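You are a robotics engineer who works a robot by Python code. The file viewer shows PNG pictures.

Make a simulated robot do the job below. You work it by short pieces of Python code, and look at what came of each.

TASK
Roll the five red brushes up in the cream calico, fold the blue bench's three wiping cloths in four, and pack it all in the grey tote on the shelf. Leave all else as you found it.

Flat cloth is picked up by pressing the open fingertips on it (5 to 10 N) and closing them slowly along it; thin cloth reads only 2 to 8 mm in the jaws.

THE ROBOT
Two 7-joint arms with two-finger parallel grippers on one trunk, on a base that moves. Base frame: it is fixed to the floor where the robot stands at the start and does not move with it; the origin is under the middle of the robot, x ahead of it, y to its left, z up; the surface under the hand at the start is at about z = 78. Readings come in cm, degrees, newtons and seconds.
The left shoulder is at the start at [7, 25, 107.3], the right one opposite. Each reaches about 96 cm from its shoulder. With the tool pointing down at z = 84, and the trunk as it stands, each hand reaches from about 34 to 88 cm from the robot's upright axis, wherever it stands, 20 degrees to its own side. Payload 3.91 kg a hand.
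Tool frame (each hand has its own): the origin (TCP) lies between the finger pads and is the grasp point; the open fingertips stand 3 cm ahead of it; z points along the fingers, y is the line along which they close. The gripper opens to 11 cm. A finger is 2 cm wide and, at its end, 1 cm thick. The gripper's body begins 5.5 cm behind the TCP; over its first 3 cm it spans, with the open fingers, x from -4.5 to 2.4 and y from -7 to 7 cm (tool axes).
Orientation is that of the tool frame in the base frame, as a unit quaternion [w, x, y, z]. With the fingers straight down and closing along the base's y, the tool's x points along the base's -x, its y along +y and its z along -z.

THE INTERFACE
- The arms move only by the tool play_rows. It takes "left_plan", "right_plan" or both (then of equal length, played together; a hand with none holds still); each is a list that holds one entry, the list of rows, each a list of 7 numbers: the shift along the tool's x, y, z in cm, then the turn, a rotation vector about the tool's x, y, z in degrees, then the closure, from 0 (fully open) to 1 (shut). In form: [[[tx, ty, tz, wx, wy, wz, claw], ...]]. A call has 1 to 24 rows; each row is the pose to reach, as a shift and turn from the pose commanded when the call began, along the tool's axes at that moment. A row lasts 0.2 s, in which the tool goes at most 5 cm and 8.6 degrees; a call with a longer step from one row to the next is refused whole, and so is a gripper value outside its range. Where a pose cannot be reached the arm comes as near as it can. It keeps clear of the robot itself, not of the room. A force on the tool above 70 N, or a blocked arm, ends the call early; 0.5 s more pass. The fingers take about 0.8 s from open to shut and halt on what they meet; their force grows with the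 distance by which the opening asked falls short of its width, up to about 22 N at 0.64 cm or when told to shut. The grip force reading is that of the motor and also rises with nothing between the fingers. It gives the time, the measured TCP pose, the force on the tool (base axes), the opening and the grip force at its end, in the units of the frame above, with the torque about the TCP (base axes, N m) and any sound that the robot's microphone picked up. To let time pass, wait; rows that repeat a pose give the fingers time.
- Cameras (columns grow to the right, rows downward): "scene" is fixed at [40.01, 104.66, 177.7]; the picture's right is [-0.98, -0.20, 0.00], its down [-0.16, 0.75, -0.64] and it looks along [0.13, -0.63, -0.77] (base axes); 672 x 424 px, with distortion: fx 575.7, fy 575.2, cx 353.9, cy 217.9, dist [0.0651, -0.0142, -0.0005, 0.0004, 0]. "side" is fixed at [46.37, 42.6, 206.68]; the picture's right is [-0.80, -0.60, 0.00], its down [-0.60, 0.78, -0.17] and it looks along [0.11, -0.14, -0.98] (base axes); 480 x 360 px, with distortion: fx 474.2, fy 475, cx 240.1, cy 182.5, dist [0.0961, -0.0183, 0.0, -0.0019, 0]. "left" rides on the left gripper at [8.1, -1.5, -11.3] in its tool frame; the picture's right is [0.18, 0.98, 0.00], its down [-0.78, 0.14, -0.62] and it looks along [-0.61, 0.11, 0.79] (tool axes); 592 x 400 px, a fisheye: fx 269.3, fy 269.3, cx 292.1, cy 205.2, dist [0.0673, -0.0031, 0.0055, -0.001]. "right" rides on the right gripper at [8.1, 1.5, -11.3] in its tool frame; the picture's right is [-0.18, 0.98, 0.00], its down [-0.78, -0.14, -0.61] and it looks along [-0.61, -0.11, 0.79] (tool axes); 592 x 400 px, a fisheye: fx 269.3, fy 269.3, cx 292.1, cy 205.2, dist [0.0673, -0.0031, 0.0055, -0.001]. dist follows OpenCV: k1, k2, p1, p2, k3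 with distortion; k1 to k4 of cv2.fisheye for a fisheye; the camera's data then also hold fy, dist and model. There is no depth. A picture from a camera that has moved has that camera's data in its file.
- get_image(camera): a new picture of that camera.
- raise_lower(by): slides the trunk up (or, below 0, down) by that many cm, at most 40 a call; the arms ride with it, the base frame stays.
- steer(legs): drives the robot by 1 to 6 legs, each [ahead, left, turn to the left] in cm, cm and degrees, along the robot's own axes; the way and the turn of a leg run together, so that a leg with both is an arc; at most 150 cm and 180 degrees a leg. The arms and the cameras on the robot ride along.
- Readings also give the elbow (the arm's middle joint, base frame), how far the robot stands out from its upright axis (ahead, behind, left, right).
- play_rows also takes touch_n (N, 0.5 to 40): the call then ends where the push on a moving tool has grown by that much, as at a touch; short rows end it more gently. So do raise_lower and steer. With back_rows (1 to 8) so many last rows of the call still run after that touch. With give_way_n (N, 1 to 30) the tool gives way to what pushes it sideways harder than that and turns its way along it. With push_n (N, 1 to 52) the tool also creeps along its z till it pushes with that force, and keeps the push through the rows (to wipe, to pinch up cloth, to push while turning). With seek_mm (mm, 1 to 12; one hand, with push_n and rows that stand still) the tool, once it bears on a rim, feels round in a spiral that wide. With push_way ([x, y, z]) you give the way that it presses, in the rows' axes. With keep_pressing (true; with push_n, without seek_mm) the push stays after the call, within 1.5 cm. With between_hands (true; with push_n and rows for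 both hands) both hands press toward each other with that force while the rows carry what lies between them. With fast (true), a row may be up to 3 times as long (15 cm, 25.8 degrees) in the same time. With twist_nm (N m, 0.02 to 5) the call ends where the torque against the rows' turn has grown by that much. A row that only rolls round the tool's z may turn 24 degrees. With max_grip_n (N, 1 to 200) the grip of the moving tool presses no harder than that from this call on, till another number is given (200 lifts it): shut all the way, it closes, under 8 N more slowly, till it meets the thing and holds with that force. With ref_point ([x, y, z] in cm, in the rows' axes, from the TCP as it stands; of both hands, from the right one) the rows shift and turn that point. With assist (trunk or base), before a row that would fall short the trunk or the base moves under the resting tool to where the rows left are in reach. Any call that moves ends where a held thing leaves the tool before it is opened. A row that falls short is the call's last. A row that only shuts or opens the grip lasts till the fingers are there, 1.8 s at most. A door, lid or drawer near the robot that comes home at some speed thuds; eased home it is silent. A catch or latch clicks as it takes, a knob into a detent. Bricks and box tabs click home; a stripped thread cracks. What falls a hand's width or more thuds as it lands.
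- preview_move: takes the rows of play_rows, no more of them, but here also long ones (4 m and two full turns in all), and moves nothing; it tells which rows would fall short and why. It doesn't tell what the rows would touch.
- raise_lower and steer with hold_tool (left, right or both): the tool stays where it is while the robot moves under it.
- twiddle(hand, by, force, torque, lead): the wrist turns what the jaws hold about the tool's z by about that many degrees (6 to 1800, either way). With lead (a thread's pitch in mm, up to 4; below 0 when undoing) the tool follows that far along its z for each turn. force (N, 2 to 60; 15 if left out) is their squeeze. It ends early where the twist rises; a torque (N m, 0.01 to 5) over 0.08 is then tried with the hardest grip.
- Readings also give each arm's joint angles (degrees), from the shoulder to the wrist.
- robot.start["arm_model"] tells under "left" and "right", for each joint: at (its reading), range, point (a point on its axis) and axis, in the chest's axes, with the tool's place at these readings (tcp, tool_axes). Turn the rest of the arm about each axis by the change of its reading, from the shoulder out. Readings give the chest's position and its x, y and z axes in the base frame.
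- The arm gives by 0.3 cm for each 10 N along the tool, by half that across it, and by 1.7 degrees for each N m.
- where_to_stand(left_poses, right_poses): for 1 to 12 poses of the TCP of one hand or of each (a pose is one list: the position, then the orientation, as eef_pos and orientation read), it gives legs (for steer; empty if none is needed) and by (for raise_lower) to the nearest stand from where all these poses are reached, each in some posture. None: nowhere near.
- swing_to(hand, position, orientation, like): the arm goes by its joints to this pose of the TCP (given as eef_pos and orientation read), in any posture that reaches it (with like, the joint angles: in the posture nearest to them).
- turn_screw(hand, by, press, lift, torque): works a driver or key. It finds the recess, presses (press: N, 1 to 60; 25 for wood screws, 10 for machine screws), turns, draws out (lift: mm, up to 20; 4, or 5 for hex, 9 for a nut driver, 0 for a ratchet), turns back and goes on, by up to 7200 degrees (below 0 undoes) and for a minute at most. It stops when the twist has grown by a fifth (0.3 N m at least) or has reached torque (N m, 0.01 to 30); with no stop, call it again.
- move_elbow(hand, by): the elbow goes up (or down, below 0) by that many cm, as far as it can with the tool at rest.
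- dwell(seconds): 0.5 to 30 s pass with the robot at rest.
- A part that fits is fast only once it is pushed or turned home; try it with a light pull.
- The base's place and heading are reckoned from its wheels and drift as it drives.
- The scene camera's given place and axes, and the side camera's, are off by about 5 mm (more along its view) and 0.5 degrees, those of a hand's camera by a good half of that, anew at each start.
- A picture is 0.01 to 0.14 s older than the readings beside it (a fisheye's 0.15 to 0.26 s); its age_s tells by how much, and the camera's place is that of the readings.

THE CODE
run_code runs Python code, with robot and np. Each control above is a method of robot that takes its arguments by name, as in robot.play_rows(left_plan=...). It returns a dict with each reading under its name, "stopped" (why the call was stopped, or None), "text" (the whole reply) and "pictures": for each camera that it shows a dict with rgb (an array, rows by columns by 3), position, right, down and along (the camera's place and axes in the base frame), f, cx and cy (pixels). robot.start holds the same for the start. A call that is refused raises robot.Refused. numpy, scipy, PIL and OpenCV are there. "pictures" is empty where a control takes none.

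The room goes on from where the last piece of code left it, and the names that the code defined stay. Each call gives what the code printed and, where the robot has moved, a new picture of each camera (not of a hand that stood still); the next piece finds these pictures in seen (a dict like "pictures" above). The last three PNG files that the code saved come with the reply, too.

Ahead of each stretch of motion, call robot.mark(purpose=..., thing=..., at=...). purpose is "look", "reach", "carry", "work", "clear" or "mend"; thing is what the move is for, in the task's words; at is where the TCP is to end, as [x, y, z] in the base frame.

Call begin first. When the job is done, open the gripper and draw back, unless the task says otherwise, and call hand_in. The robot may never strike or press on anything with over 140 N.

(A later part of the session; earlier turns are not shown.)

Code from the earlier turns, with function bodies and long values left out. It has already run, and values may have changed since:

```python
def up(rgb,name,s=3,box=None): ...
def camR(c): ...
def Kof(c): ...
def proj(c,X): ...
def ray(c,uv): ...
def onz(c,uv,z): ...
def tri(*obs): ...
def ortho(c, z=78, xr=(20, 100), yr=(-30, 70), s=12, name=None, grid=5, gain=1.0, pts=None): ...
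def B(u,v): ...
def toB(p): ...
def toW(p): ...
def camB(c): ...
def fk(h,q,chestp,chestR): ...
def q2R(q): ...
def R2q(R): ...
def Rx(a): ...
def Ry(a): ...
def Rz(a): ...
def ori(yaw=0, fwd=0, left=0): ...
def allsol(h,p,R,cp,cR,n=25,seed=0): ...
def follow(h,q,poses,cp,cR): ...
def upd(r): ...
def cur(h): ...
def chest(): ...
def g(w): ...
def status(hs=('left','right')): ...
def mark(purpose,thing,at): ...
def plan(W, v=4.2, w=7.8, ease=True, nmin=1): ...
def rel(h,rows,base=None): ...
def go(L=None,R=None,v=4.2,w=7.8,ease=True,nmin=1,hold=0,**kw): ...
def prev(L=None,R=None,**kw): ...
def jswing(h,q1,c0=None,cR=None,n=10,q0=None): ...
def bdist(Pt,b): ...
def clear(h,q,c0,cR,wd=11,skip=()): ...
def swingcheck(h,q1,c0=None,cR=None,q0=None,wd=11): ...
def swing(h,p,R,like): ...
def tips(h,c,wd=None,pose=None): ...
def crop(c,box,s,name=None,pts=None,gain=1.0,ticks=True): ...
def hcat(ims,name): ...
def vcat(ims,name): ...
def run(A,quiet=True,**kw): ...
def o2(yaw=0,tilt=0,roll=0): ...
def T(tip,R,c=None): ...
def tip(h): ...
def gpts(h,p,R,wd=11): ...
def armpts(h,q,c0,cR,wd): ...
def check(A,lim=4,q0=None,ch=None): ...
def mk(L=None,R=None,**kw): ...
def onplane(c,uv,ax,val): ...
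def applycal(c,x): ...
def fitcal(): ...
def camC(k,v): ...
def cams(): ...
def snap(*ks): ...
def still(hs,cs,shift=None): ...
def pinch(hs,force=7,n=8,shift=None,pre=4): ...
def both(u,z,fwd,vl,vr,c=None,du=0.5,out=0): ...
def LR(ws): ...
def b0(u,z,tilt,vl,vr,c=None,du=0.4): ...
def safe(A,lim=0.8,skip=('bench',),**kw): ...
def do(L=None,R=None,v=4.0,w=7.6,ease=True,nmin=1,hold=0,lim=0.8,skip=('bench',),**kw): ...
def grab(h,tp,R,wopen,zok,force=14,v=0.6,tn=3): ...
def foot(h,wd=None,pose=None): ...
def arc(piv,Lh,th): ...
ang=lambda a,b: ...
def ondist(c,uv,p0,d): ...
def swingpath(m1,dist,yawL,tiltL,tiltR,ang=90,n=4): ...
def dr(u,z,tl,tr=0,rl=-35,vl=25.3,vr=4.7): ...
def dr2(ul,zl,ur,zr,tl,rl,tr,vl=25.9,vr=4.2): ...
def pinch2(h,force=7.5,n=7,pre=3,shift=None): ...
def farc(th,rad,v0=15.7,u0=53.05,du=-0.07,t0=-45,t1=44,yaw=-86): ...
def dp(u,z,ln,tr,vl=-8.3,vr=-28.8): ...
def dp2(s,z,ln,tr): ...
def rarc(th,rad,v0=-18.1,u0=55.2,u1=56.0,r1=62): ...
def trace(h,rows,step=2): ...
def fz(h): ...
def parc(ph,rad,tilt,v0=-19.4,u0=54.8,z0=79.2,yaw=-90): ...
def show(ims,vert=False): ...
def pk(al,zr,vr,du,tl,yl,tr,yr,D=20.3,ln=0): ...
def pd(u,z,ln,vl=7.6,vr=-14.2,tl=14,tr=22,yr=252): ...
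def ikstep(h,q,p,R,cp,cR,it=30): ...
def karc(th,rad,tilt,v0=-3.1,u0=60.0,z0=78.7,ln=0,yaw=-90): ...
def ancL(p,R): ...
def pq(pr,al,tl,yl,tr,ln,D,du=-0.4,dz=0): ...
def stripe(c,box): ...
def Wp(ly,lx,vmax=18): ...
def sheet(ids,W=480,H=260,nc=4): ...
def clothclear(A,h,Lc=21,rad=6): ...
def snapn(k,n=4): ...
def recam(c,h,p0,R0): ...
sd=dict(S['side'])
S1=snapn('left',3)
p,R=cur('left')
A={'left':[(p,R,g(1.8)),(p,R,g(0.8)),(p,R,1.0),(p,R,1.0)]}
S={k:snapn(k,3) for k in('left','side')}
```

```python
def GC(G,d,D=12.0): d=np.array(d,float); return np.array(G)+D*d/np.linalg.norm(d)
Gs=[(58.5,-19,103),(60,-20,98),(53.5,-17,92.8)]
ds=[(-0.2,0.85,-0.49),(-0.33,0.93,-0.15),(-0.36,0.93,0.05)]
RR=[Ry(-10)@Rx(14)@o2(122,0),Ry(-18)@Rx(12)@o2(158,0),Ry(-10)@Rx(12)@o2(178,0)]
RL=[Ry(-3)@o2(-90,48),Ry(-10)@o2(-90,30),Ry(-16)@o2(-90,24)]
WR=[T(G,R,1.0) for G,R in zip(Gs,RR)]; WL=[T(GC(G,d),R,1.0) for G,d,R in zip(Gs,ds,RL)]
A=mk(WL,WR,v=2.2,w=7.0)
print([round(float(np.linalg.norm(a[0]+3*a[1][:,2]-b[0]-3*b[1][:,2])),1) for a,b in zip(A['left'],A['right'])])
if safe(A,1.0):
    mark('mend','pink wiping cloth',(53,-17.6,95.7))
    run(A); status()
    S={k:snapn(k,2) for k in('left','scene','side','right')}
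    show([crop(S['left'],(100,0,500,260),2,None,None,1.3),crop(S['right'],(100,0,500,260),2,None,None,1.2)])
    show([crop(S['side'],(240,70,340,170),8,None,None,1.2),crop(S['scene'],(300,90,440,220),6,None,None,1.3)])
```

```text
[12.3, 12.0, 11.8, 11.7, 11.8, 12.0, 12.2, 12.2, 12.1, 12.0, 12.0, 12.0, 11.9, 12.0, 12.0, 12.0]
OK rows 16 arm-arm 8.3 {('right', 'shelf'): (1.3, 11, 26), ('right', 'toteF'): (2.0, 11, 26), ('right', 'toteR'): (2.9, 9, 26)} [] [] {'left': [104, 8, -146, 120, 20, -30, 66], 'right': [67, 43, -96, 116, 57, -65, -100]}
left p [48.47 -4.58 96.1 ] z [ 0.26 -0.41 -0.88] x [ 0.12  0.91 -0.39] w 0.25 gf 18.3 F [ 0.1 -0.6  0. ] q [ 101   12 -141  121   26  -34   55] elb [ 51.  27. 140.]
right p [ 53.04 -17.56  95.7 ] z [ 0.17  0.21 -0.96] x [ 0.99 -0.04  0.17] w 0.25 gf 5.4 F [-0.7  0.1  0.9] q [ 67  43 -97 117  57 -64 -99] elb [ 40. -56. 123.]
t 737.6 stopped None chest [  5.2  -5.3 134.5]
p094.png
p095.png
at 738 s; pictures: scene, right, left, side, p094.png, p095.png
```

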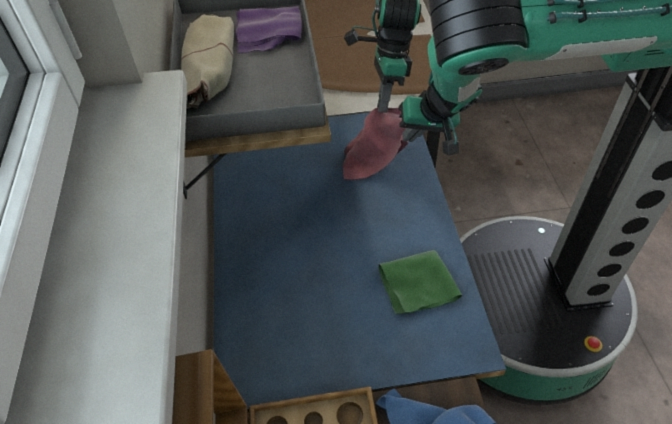

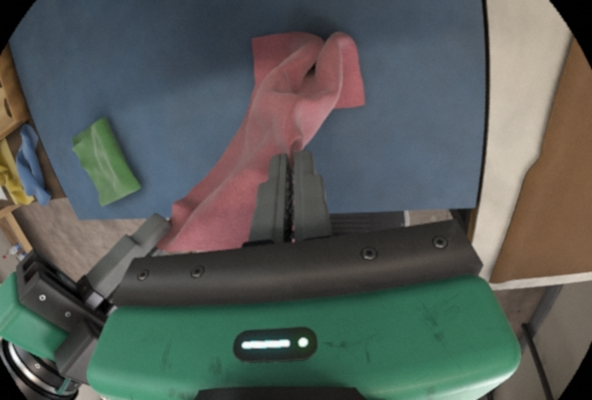

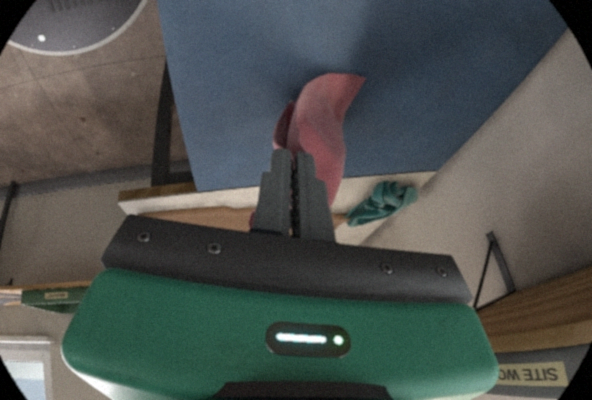

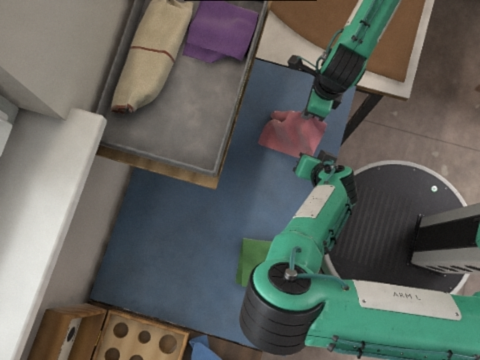

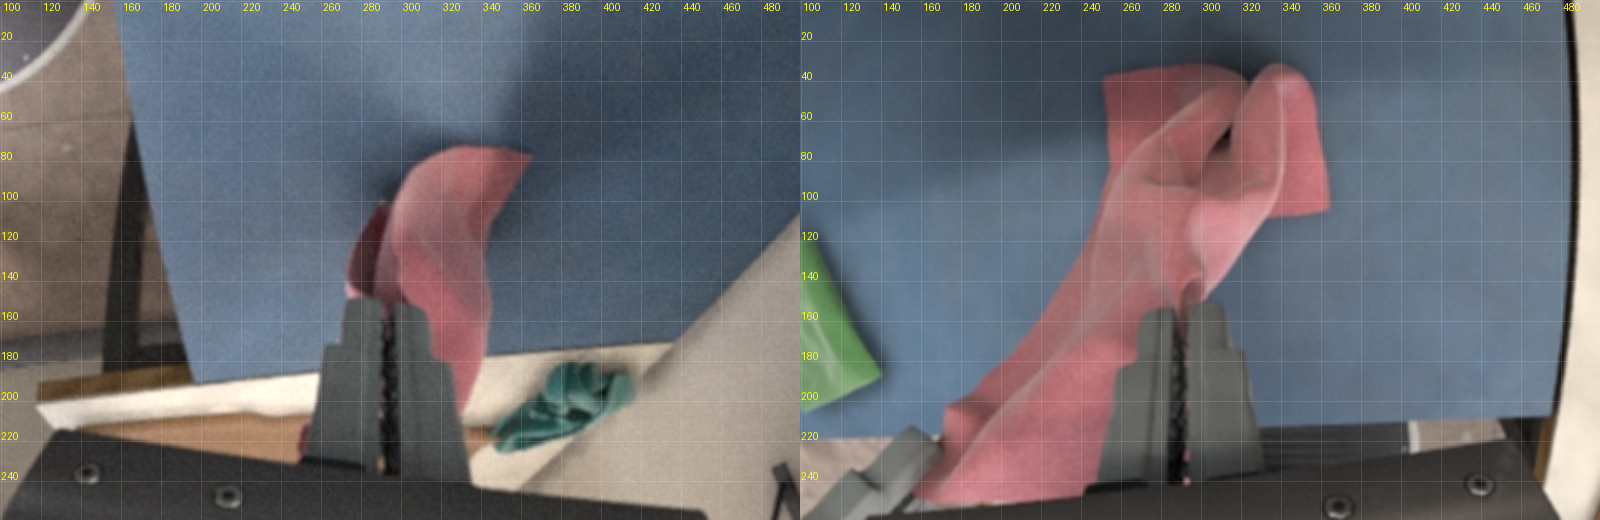

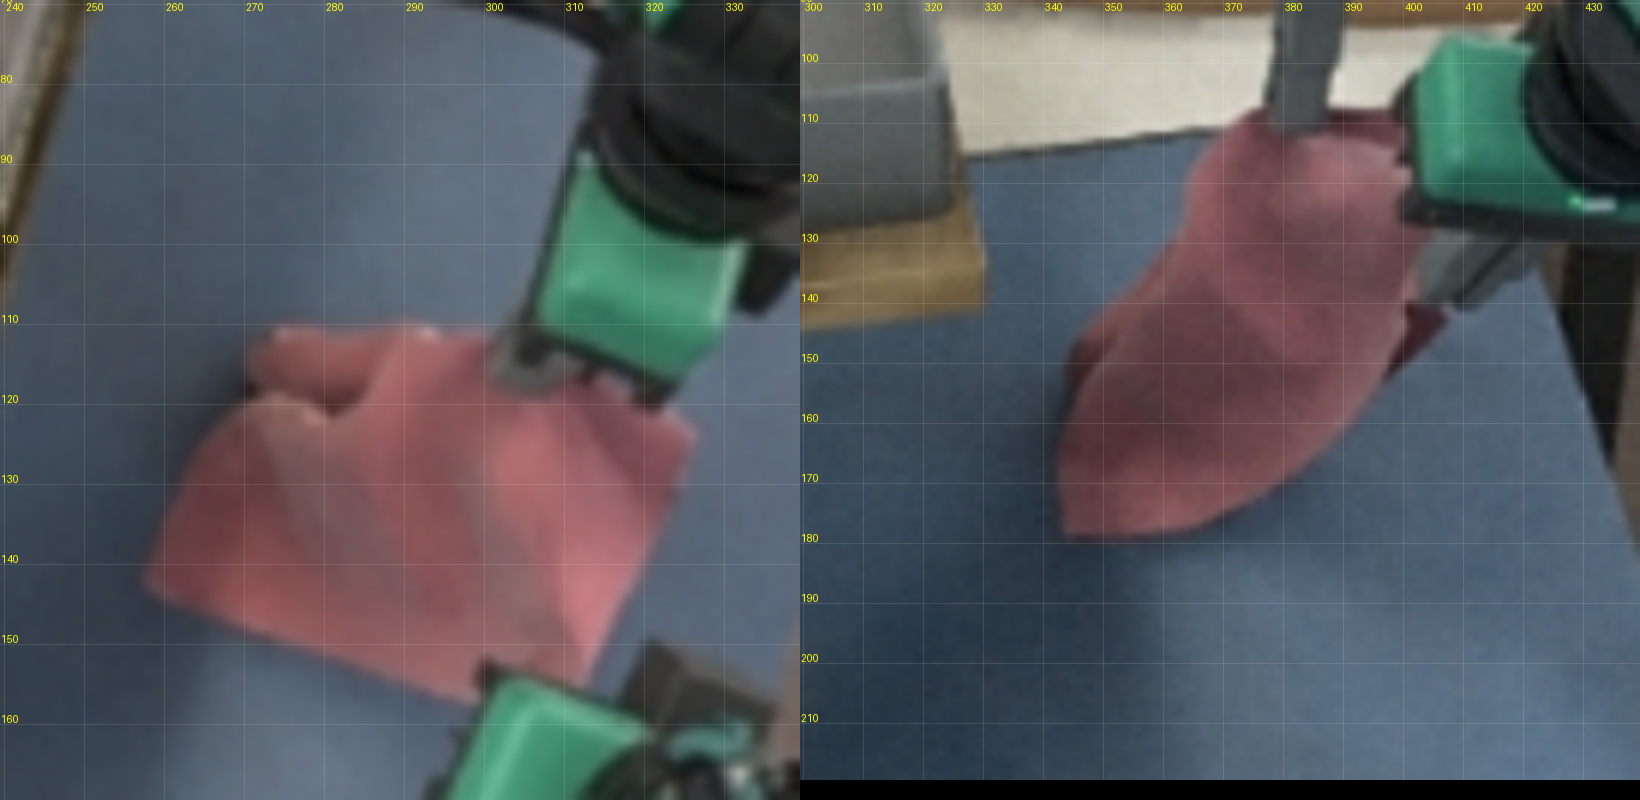

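```python
Gs=[(52.5,-11.5,88),(52,-6,83),(52,-3,80.6)]
ds=[(-0.36,0.93,0.03),(-0.36,0.93,0.06),(-0.36,0.93,0.12)]
RR=[Ry(-8)@Rx(14)@o2(180,0)]*3
RL=[Ry(-16)@o2(-90,24)]*3
WR=[T(G,R,1.0) for G,R in zip(Gs,RR)]; WL=[T(GC(G,d),R,1.0) for G,d,R in zip(Gs,ds,RL)]
mark('mend','pink wiping cloth',(51.6,-3.7,83.5))
do(WL,WR,v=2.2,w=7.0,lim=1.0); status()
S={k:snapn(k,2) for k in('left','scene','side','right')}
show([crop(S['right'],(100,0,560,260),2,None,None,1.2),ortho(S['side'],78.5,(40,70),(-24,12),22,None,2,1.2)])
```

```text
OK rows 10 arm-arm 8.4 {} [] [] {'left': [84, 34, -145, 115, 6, -28, 45], 'right': [57, 21, -100, 96, 48, -59, -95]}
left p [46.81  9.47 84.59] z [ 0.25 -0.41 -0.88] x [ 0.11  0.91 -0.39] w 0.25 gf 18.3 F [ 0.7 -1.4 -0.1] q [  73   43 -130  115   20  -32   20] elb [ 40.  46. 125.]
right p [51.56 -3.78 83.43] z [ 0.13  0.24 -0.96] x [ 0.99 -0.    0.14] w 0.27 gf 5.7 F [-1.1  0.8  1.8] q [  57   22 -100   97   48  -59  -94] elb [ 43. -43. 113.]
t 741.0 stopped None chest [  5.2  -5.2 134.5]
p096.png
at 741 s; pictures: scene, right, left, side, p096.png
```

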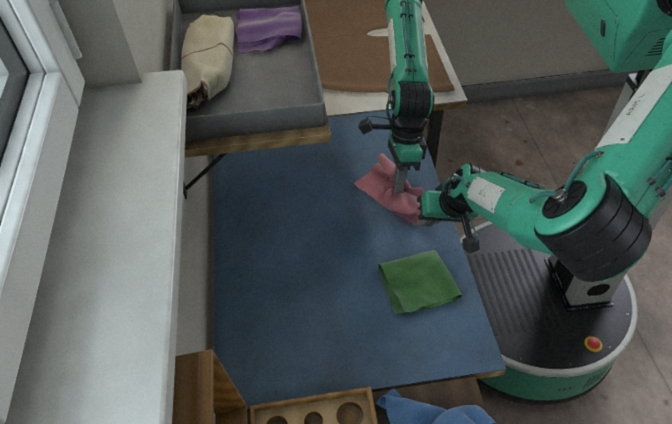

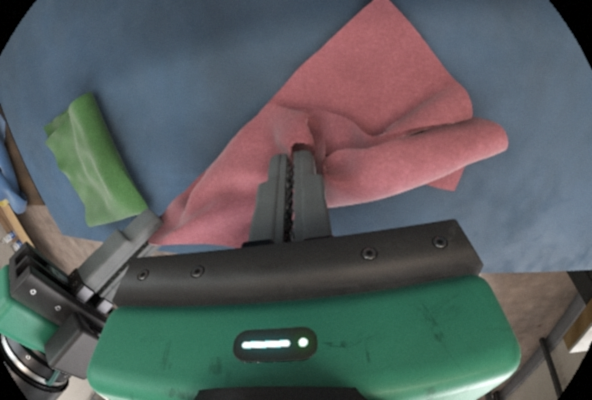

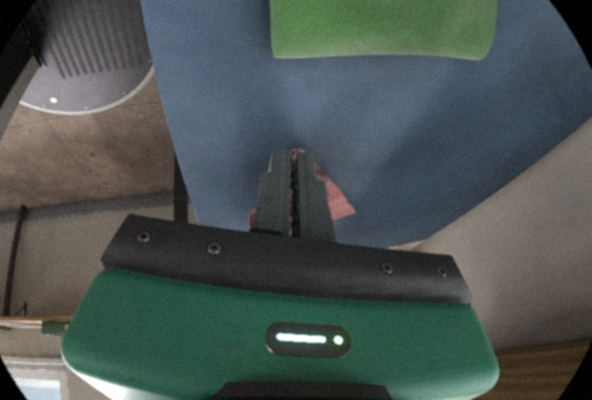

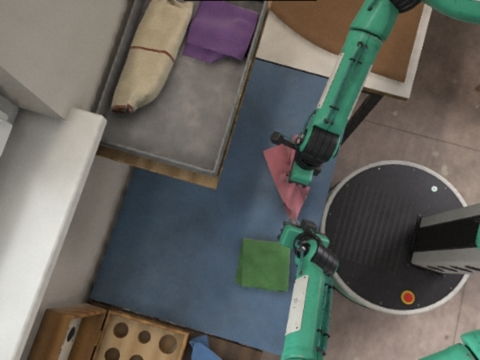

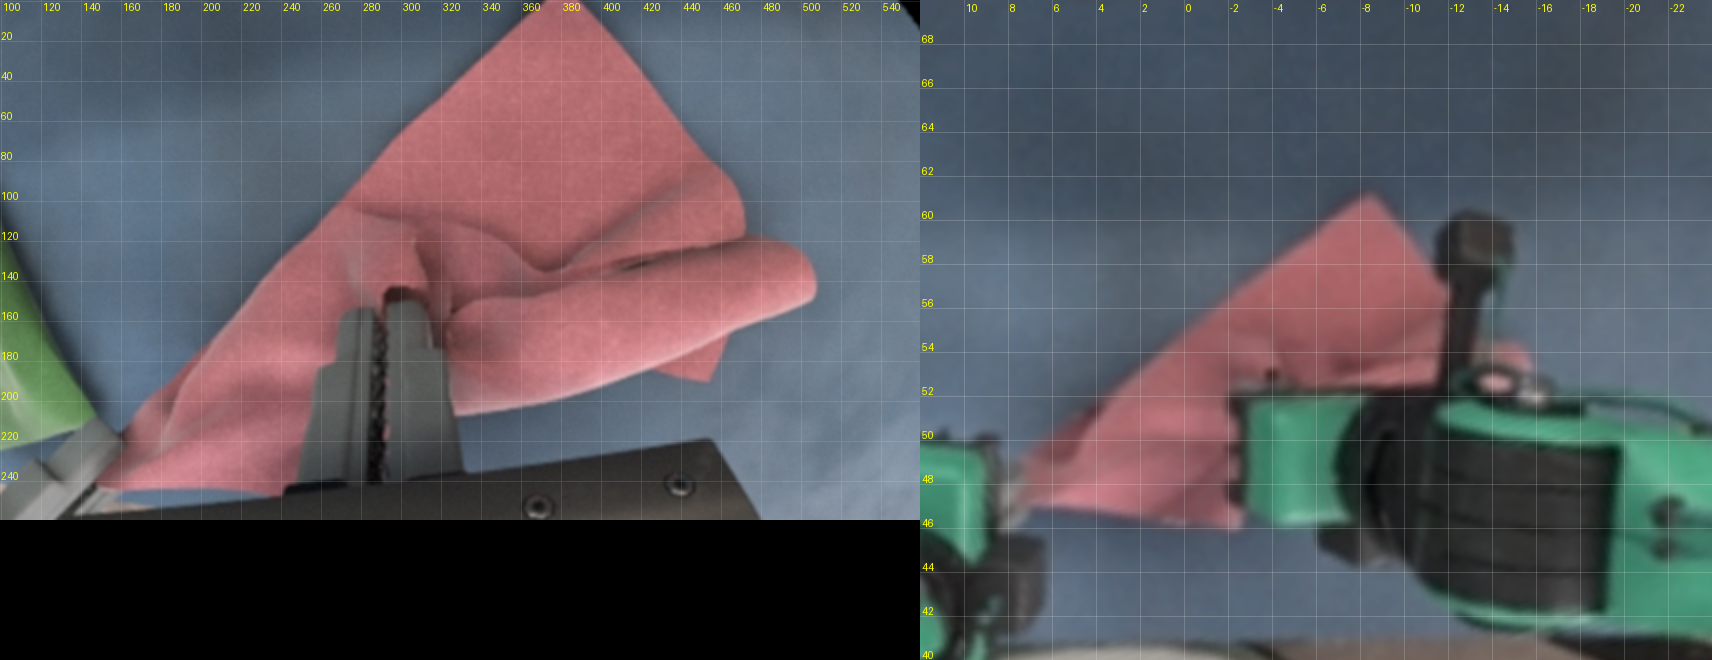

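```python
mark('mend','corner of the pink wiping cloth',(58.9,-7.9,83.3))
p,R=cur('right')
A={'right':[(p,R,g(1.2)),(p+[0,0,0.6],R,g(2.2))]}
B_=None
run(A)
do(R=[T((53.5,-4.5,84.2),Rx(10)@Ry(-5)@o2(168,0),g(2.8)),T((57.5,-7.2,83),Rx(3)@o2(135,0),g(3.0)),T((58.9,-7.85,80.3),o2(126,0),g(3.0))],v=2.5,w=7.6,lim=1.0); status(['right'])
S={k:snapn(k,2) for k in('scene','side','right')}
show([crop(S['right'],(150,0,520,260),2.3,None,None,1.2),ortho(S['right'],78.4,(50,68),(-17,3),36,None,1,1.2)])
```

```text
OK rows 9 arm-arm 9.1 {} [] [] {'right': [56, 17, -90, 80, 58, -76, -58]}
right p [58.89 -7.8  83.24] z [ 0.  0. -1.] x [ 0.59 -0.81 -0.  ] w 2.98 gf 0.0 F [-0.5 -0.5  0. ] q [ 55  17 -89  82  58 -76 -58] elb [ 43. -40. 112.]
t 744.4 stopped None chest [  5.2  -5.1 134.5]
p097.png
at 744 s; pictures: scene, right, side, p097.png
```

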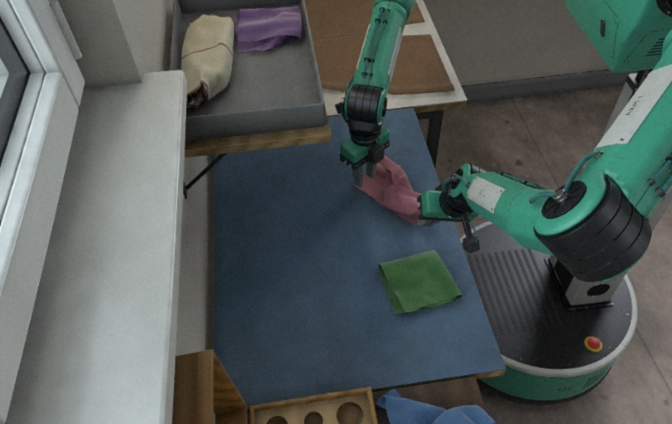

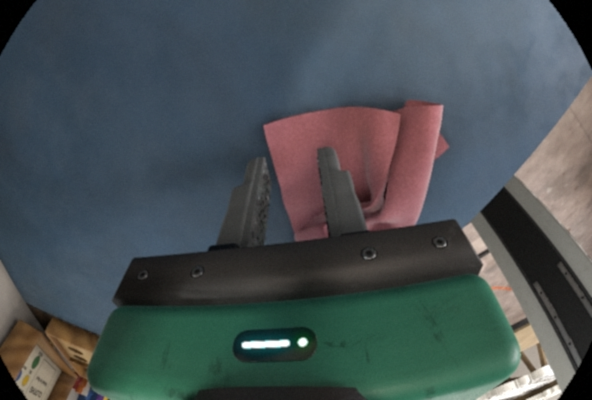

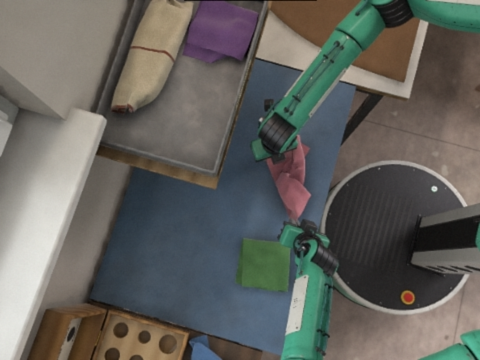

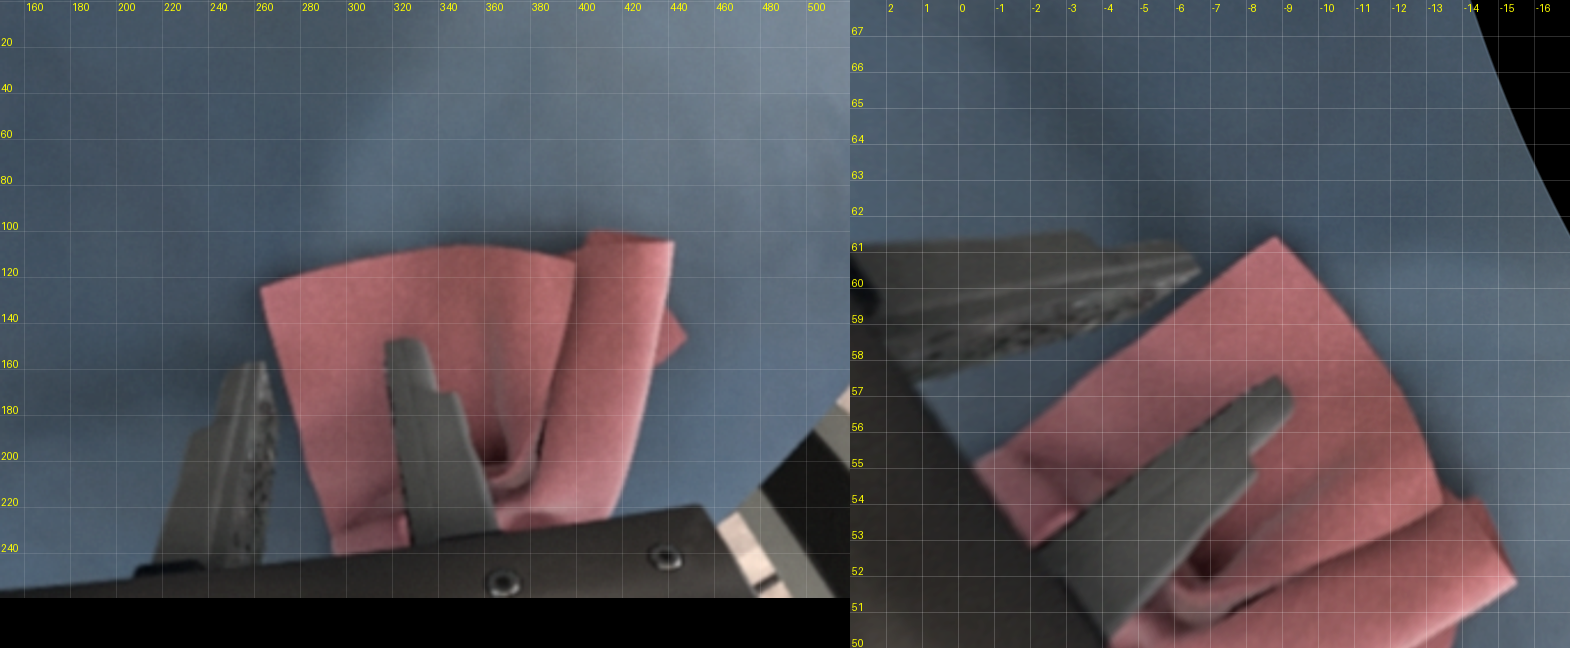

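```python
mark('mend','corner of the pink wiping cloth',(58.9,-8.45,81.2))
do(R=[T((58.9,-8.45,78.6),o2(126,0),g(3.0))],v=1.2,lim=1.0)
f0=fz('right'); status(['right'])
pinch2('right',7+f0,5,pre=4); status(['right'])
S={k:snapn(k,2) for k in('scene','right')}
show([crop(S['right'],(200,60,460,260),3.5,None,None,1.2),crop(S['scene'],(330,140,440,240),7,None,None,1.3)])
```

```text
OK rows 3 arm-arm 14.5 {} [] [] {'right': [54, 17, -90, 79, 57, -74, -60]}
right p [58.86 -8.49 81.68] z [-0.   -0.01 -1.  ] x [ 0.59 -0.81  0.  ] w 2.98 gf 0.0 F [-0.1 -0.5  0.2] q [ 55  17 -91  80  58 -74 -59] elb [ 43. -40. 112.]
t 745.5 stopped None chest [  5.2  -5.1 134.5]
right p [58.95 -8.43 81.2 ] z [ 0. -0. -1.] x [ 0.59 -0.81  0.  ] w 0.84 gf 7.4 F [ 0.3 -0.9  7. ] q [ 54  17 -91  79  58 -74 -59] elb [ 43. -40. 112.]
t 753.0 stopped None chest [  5.1  -5.1 134.5]
p098.png
at 753 s; pictures: scene, right, side, p098.png
```

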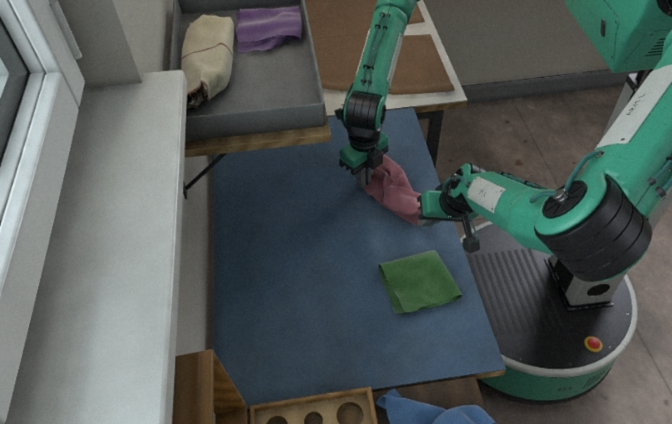

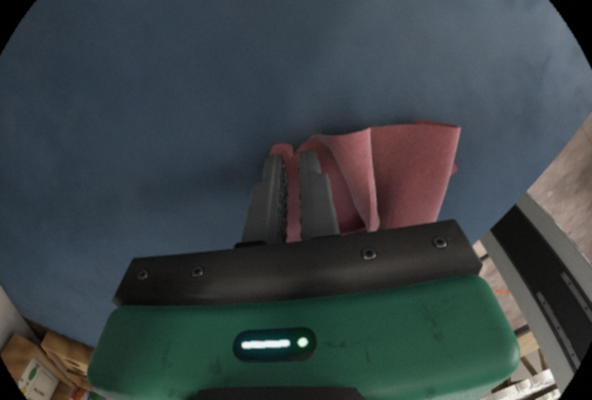

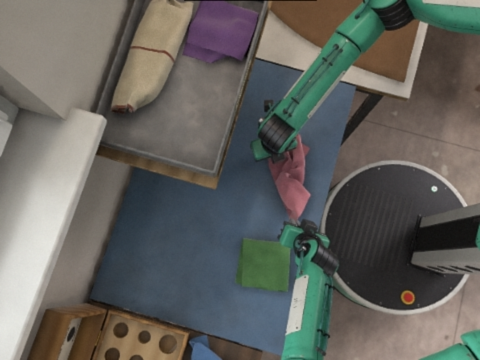

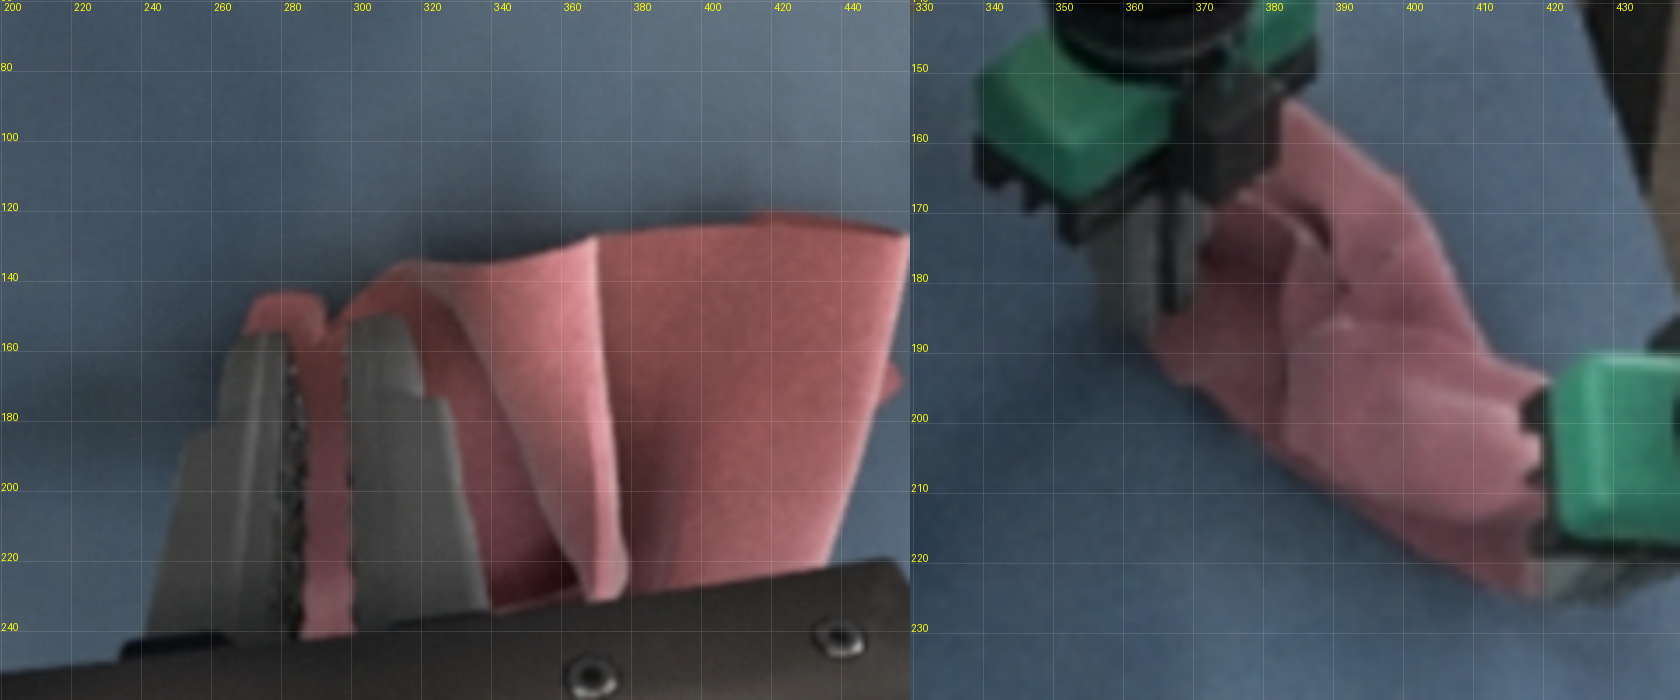

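```python
p,R=cur('right')
A={'right':[(p+[0,0,0.05],R,1.0),(p+[0,0,0.1],R,1.0)]}
r=run(A,max_grip_n=200); status(['right']); print(r['text'][-600:])
S={k:snapn(k,2) for k in('scene','right')}
show([crop(S['right'],(240,110,360,240),6,None,None,1.2),crop(S['scene'],(340,160,400,210),12,None,None,1.3)])
```

```text
right p [58.95 -8.43 81.2 ] z [ 0. -0. -1.] x [ 0.59 -0.81  0.  ] w 0.84 gf 7.2 F [ 0.5 -0.8  6.9] q [ 54  17 -91  79  58 -74 -59] elb [ 43. -40. 112.]
t 753.5 stopped None chest [  5.1  -5.1 134.5]
 [58.28, 12.24, 81.2]
right_orientation: [0.001, 0.956, -0.293, 0.001]
right_force: [0.8, -0.6, 6.9]
right_moment: [-0.02, 0.07, 0.04]
right_gripper_width: 0.84
right_grip_force: 7.2
right_joint angles: [54.5, 16.9, -90.7, 78.8, 57.5, -73.7, -59.1]
right_elbow: [54.31, -22.9, 111.92]
right joints allow a turn about the tool's z of: [270.0, -120.0]
trunk travel left (down, up): [-78.0, 16.0]
robot x, y, heading: [6.08, -3.29, 19.7]
stands out: [60.0, 29.0, 60.0, 42.0]
chest position: [6.56, -3.09, 134.48]
chest axes: [[0.9409, 0.3388, -0.0032], [-0.3388, 0.9409, -0.0008], [0.0027, 0.0018, 1.0]]
p099.png
at 754 s; pictures: scene, side, p099.png
```

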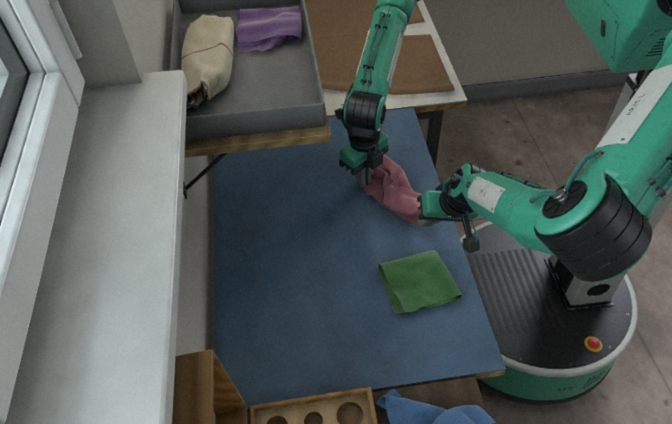

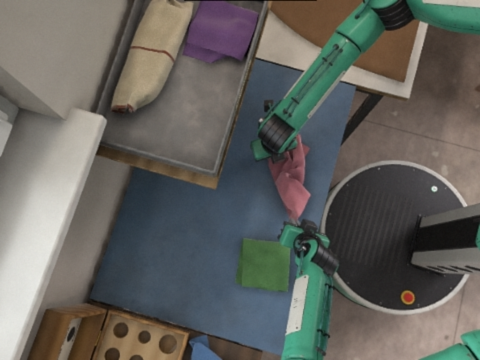

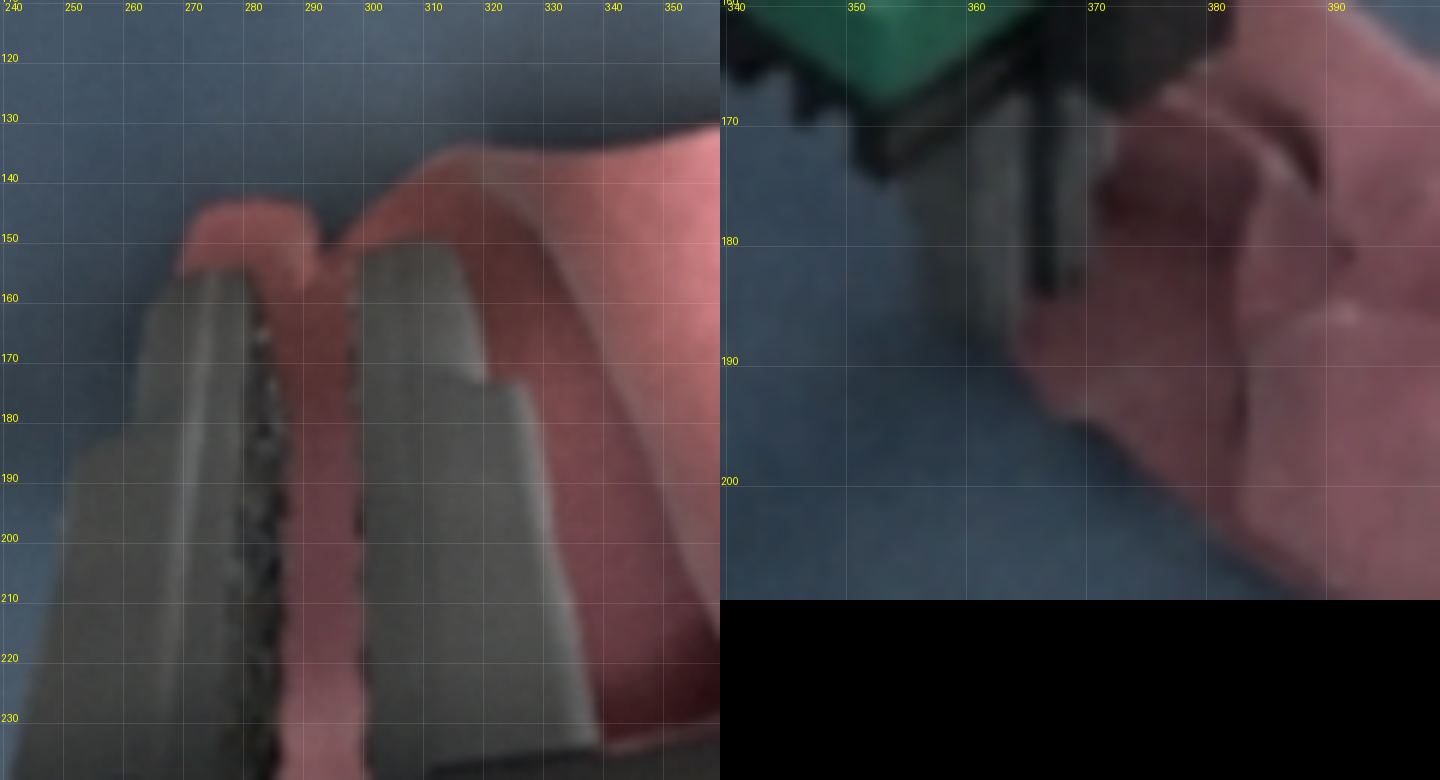

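```python
p,R=cur('right')
A={'right':[(p,R,g(0.6)),(p,R,g(0.3)),(p,R,1.0),(p,R,1.0)]}
r=run(A,max_grip_n=200,push_n=6); status(['right'])
S={k:snapn(k,2) for k in('scene','right')}
show([crop(S['right'],(240,110,360,240),6,None,None,1.2),crop(S['scene'],(340,160,400,210),12,None,None,1.3)])
```

```text
right p [58.91 -8.42 81.21] z [ 0. -0. -1.] x [ 0.59 -0.81  0.  ] w 0.17 gf 22.5 F [0.2 0.7 6.3] q [ 54  17 -91  79  57 -74 -59] elb [ 43. -40. 112.]
t 754.9 stopped None chest [  5.1  -5.1 134.5]
p100.png
at 755 s; pictures: scene, right, side, p100.png
```

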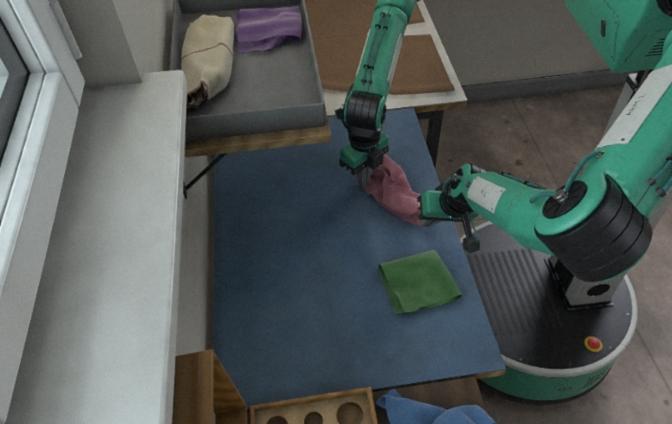

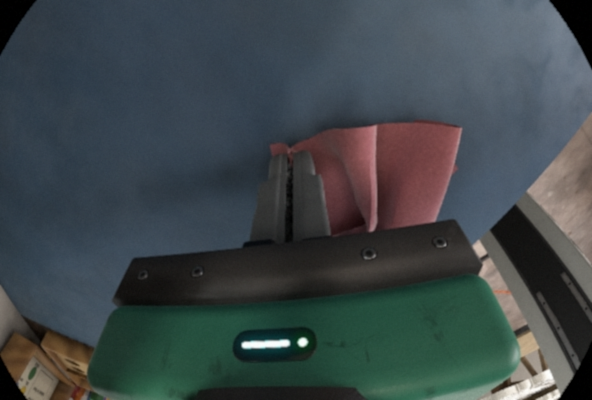

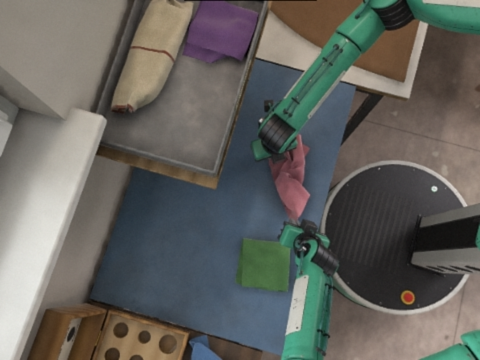

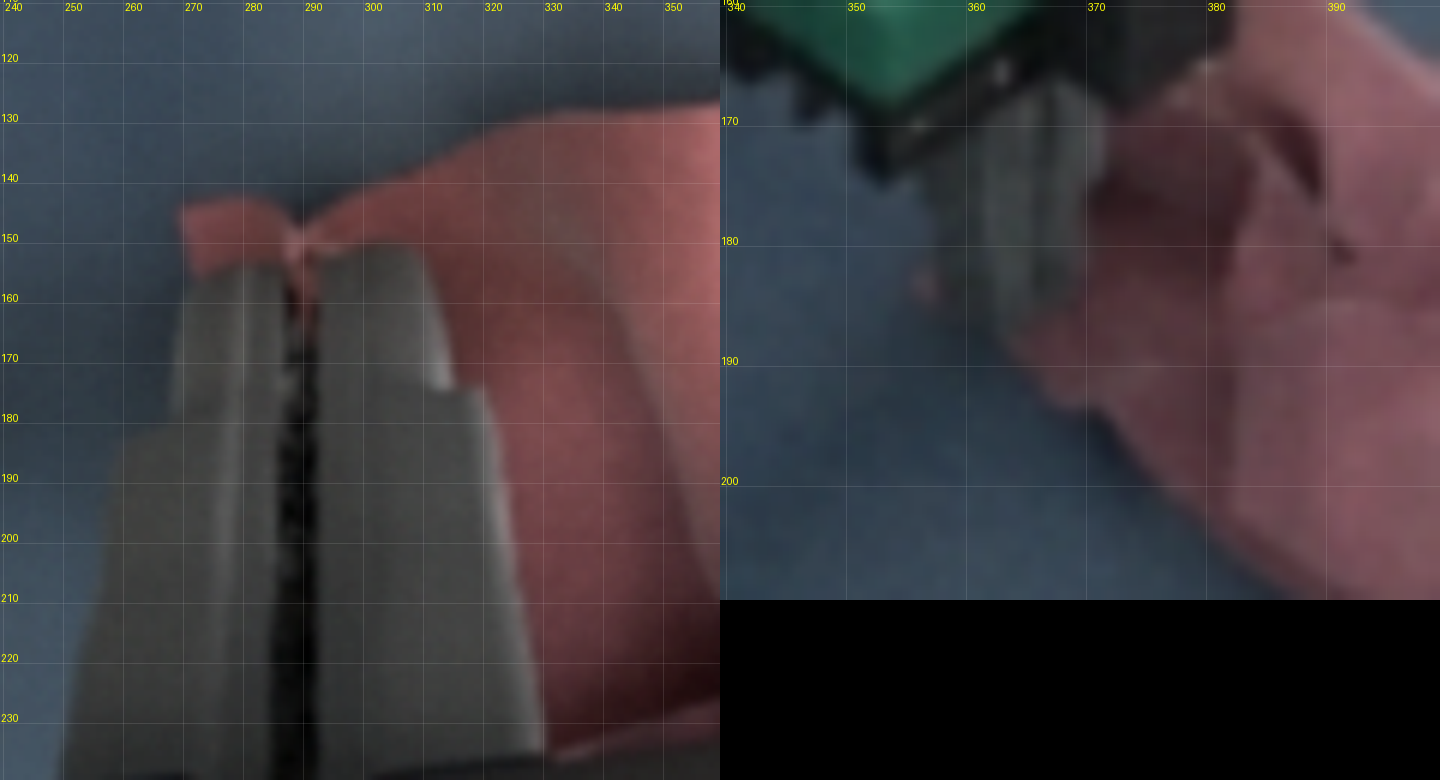

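```python
WL=[T((50,7,88),Ry(-8)@Rx(-28)@o2(-125,0),1.0),T((53,5,98),Ry(-8)@Rx(-36)@o2(-165,0),1.0),T((56,4.5,106),Ry(-12)@Rx(-38)@o2(-195,0),1.0)]
WR=[T((56.5,-12.5,86),o2(112,6),1.0),T((54.5,-16.5,98),Ry(-8)@o2(95,12),1.0),T((56.5,-17.3,106.5),Ry(-12)@o2(90,14),1.0)]
A=mk(WL,WR,v=3.0,w=7.6)
print([round(float(np.linalg.norm(a[0]+3*a[1][:,2]-b[0]-3*b[1][:,2])),1) for a,b in zip(A['left'],A['right'])])
print([ (j['range']) for j in robot.start['arm_model']['left']['joints']] if 'joints' in robot.start['arm_model']['left'] else robot.start['arm_model']['left'].keys())
if safe(A,1.5):
    mark('mend','pink wiping cloth',(56,-18,109.4))
    run(A,max_grip_n=200); status()
    S={k:snapn(k,2) for k in('left','scene','side','right')}
    show([crop(S['left'],(50,0,500,260),2,None,None,1.3),crop(S['right'],(100,0,550,260),2,None,None,1.2)])
```

```text
[20.5, 20.4, 20.5, 20.6, 20.7, 20.8, 21.0, 21.2, 21.4, 21.5, 21.6, 21.7, 21.8, 21.8, 21.8]
dict_keys(['at', 'range', 'point', 'axis', 'slides', 'tcp', 'tool_axes'])
OK rows 15 arm-arm 14.9 {} [] [] {'left': [112, 43, -138, 120, 100, -15, -138], 'right': [63, 44, -70, 121, 67, -83, -20]}
left p [ 55.7    6.2  108.25] z [ 0.16 -0.61 -0.77] x [ 0.91 -0.21  0.35] w 0.25 gf 18.1 F [-0.1 -1.4  0.3] q [ 108   46 -132  120   95  -20 -135] elb [ 40.  47. 142.]
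right p [ 56.01 -18.2  109.13] z [ 0.2   0.25 -0.95] x [ 0.04 -0.97 -0.24] w 0.17 gf 21.7 F [-0.7  0.5  0.9] q [ 63  44 -70 121  67 -83 -20] elb [ 38. -57. 121.]
t 758.5 stopped None chest [  5.2  -5.2 134.4]
p101.png
at 759 s; pictures: scene, right, left, side, p101.png
```

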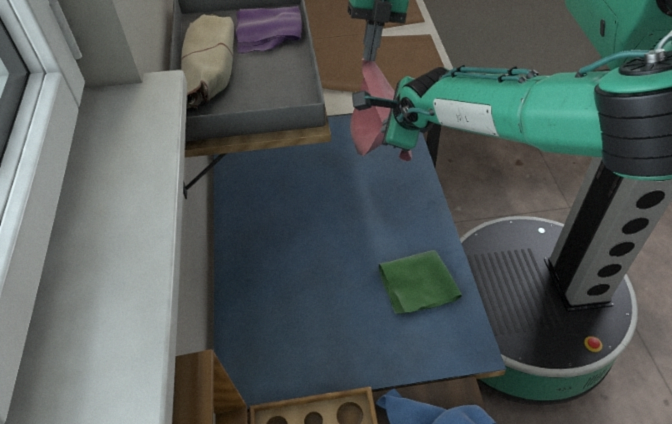

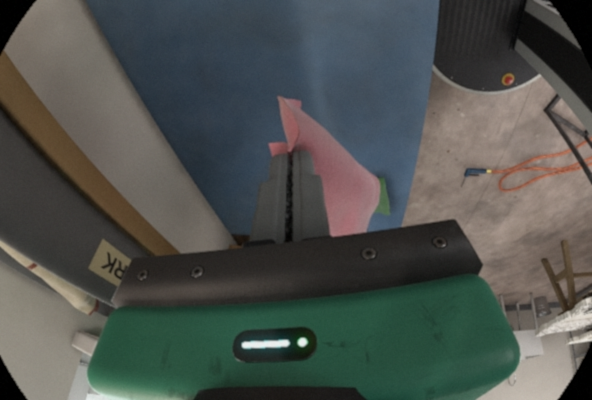

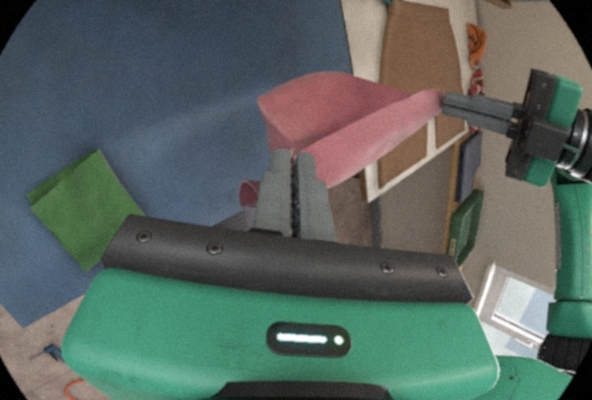

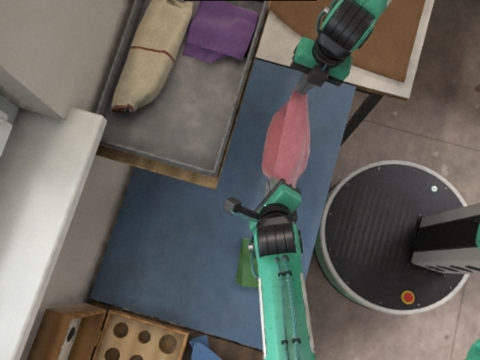

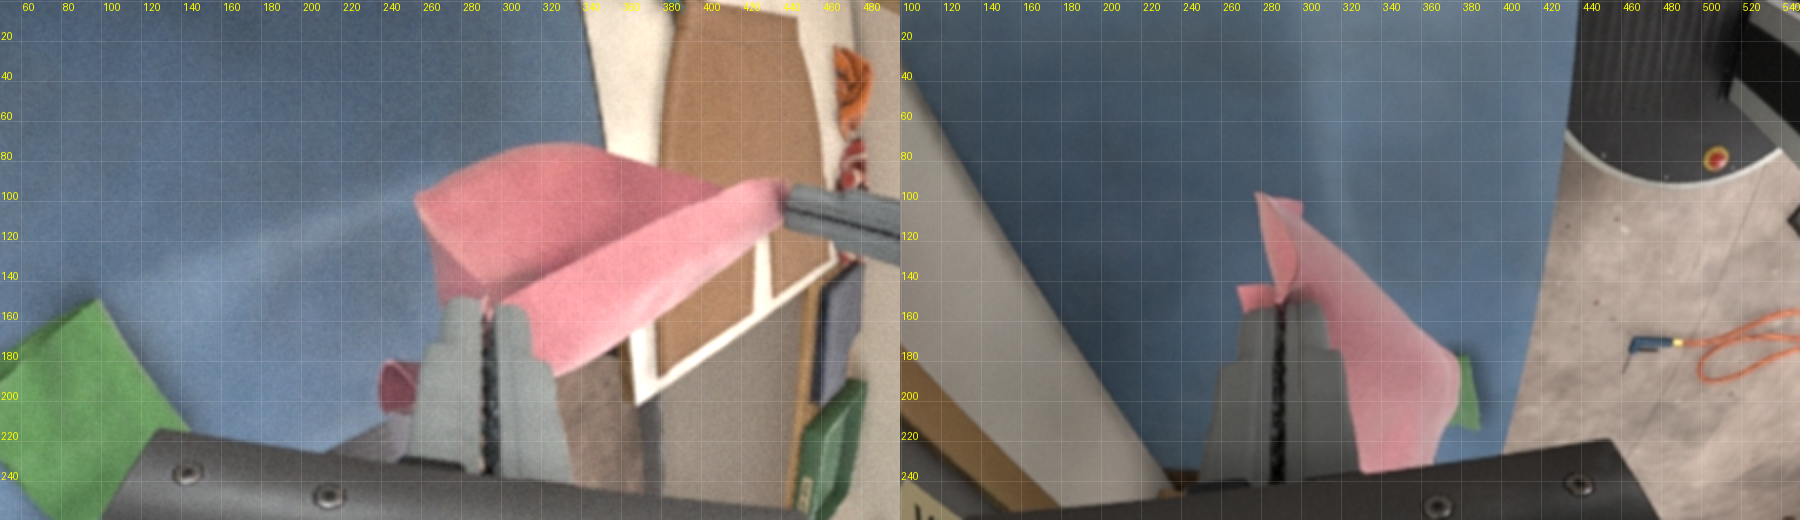

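```python
print(np.array(robot.start['arm_model']['left']['range']).T)
def hp(u,z,ln,vl=5.0,vr=-17.7,yl=-195,rl=-38,tr=14):
    return T((u-0.4,vl,z-0.3),Ry(-ln)@Rx(rl)@o2(yl,0),1.0),T((u,vr,z),Ry(-ln*0.92)@o2(90,tr),1.0)
WL,WR=LR([hp(64.5,105.3,44,yl=-190)])
A=mk(WL,WR,v=2.0,w=5.5)
if safe(A,1.2):
    mark('mend','pink wiping cloth',(62.5,-18.4,107.5))
    run(A); status()
    S={k:snapn(k,2) for k in('left','scene','side','right')}
    show([crop(S['left'],(50,0,500,260),2,None,None,1.3),crop(S['right'],(100,0,550,260),2,None,None,1.2)])
```

```text
[[ -66.  -23. -147.    2. -164. -115. -172.]
 [ 170.  147.  147.  144.  164.  115.  172.]]
OK rows 7 arm-arm 20.0 {} [] [] {'left': [82, 53, -108, 117, 28, -23, -103], 'right': [58, 45, -74, 121, 33, -69, -19]}
left p [ 62.45   6.71 106.69] z [ 0.54 -0.62 -0.56] x [ 0.63 -0.14  0.76] w 0.25 gf 18.1 F [ 0.  -5.8  0.2] q [  80   53 -106  118   29  -24 -104] elb [ 37.  50. 130.]
right p [ 62.65 -18.27 107.51] z [ 0.62  0.25 -0.74] x [ 0.17 -0.97 -0.18] w 0.17 gf 22.2 F [-1.   5.1  1.1] q [ 58  45 -73 121  34 -69 -19] elb [ 37. -57. 119.]
t 760.7 stopped None chest [  5.2  -5.2 134.5]
p102.png
at 761 s; pictures: scene, right, left, side, p102.png
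```

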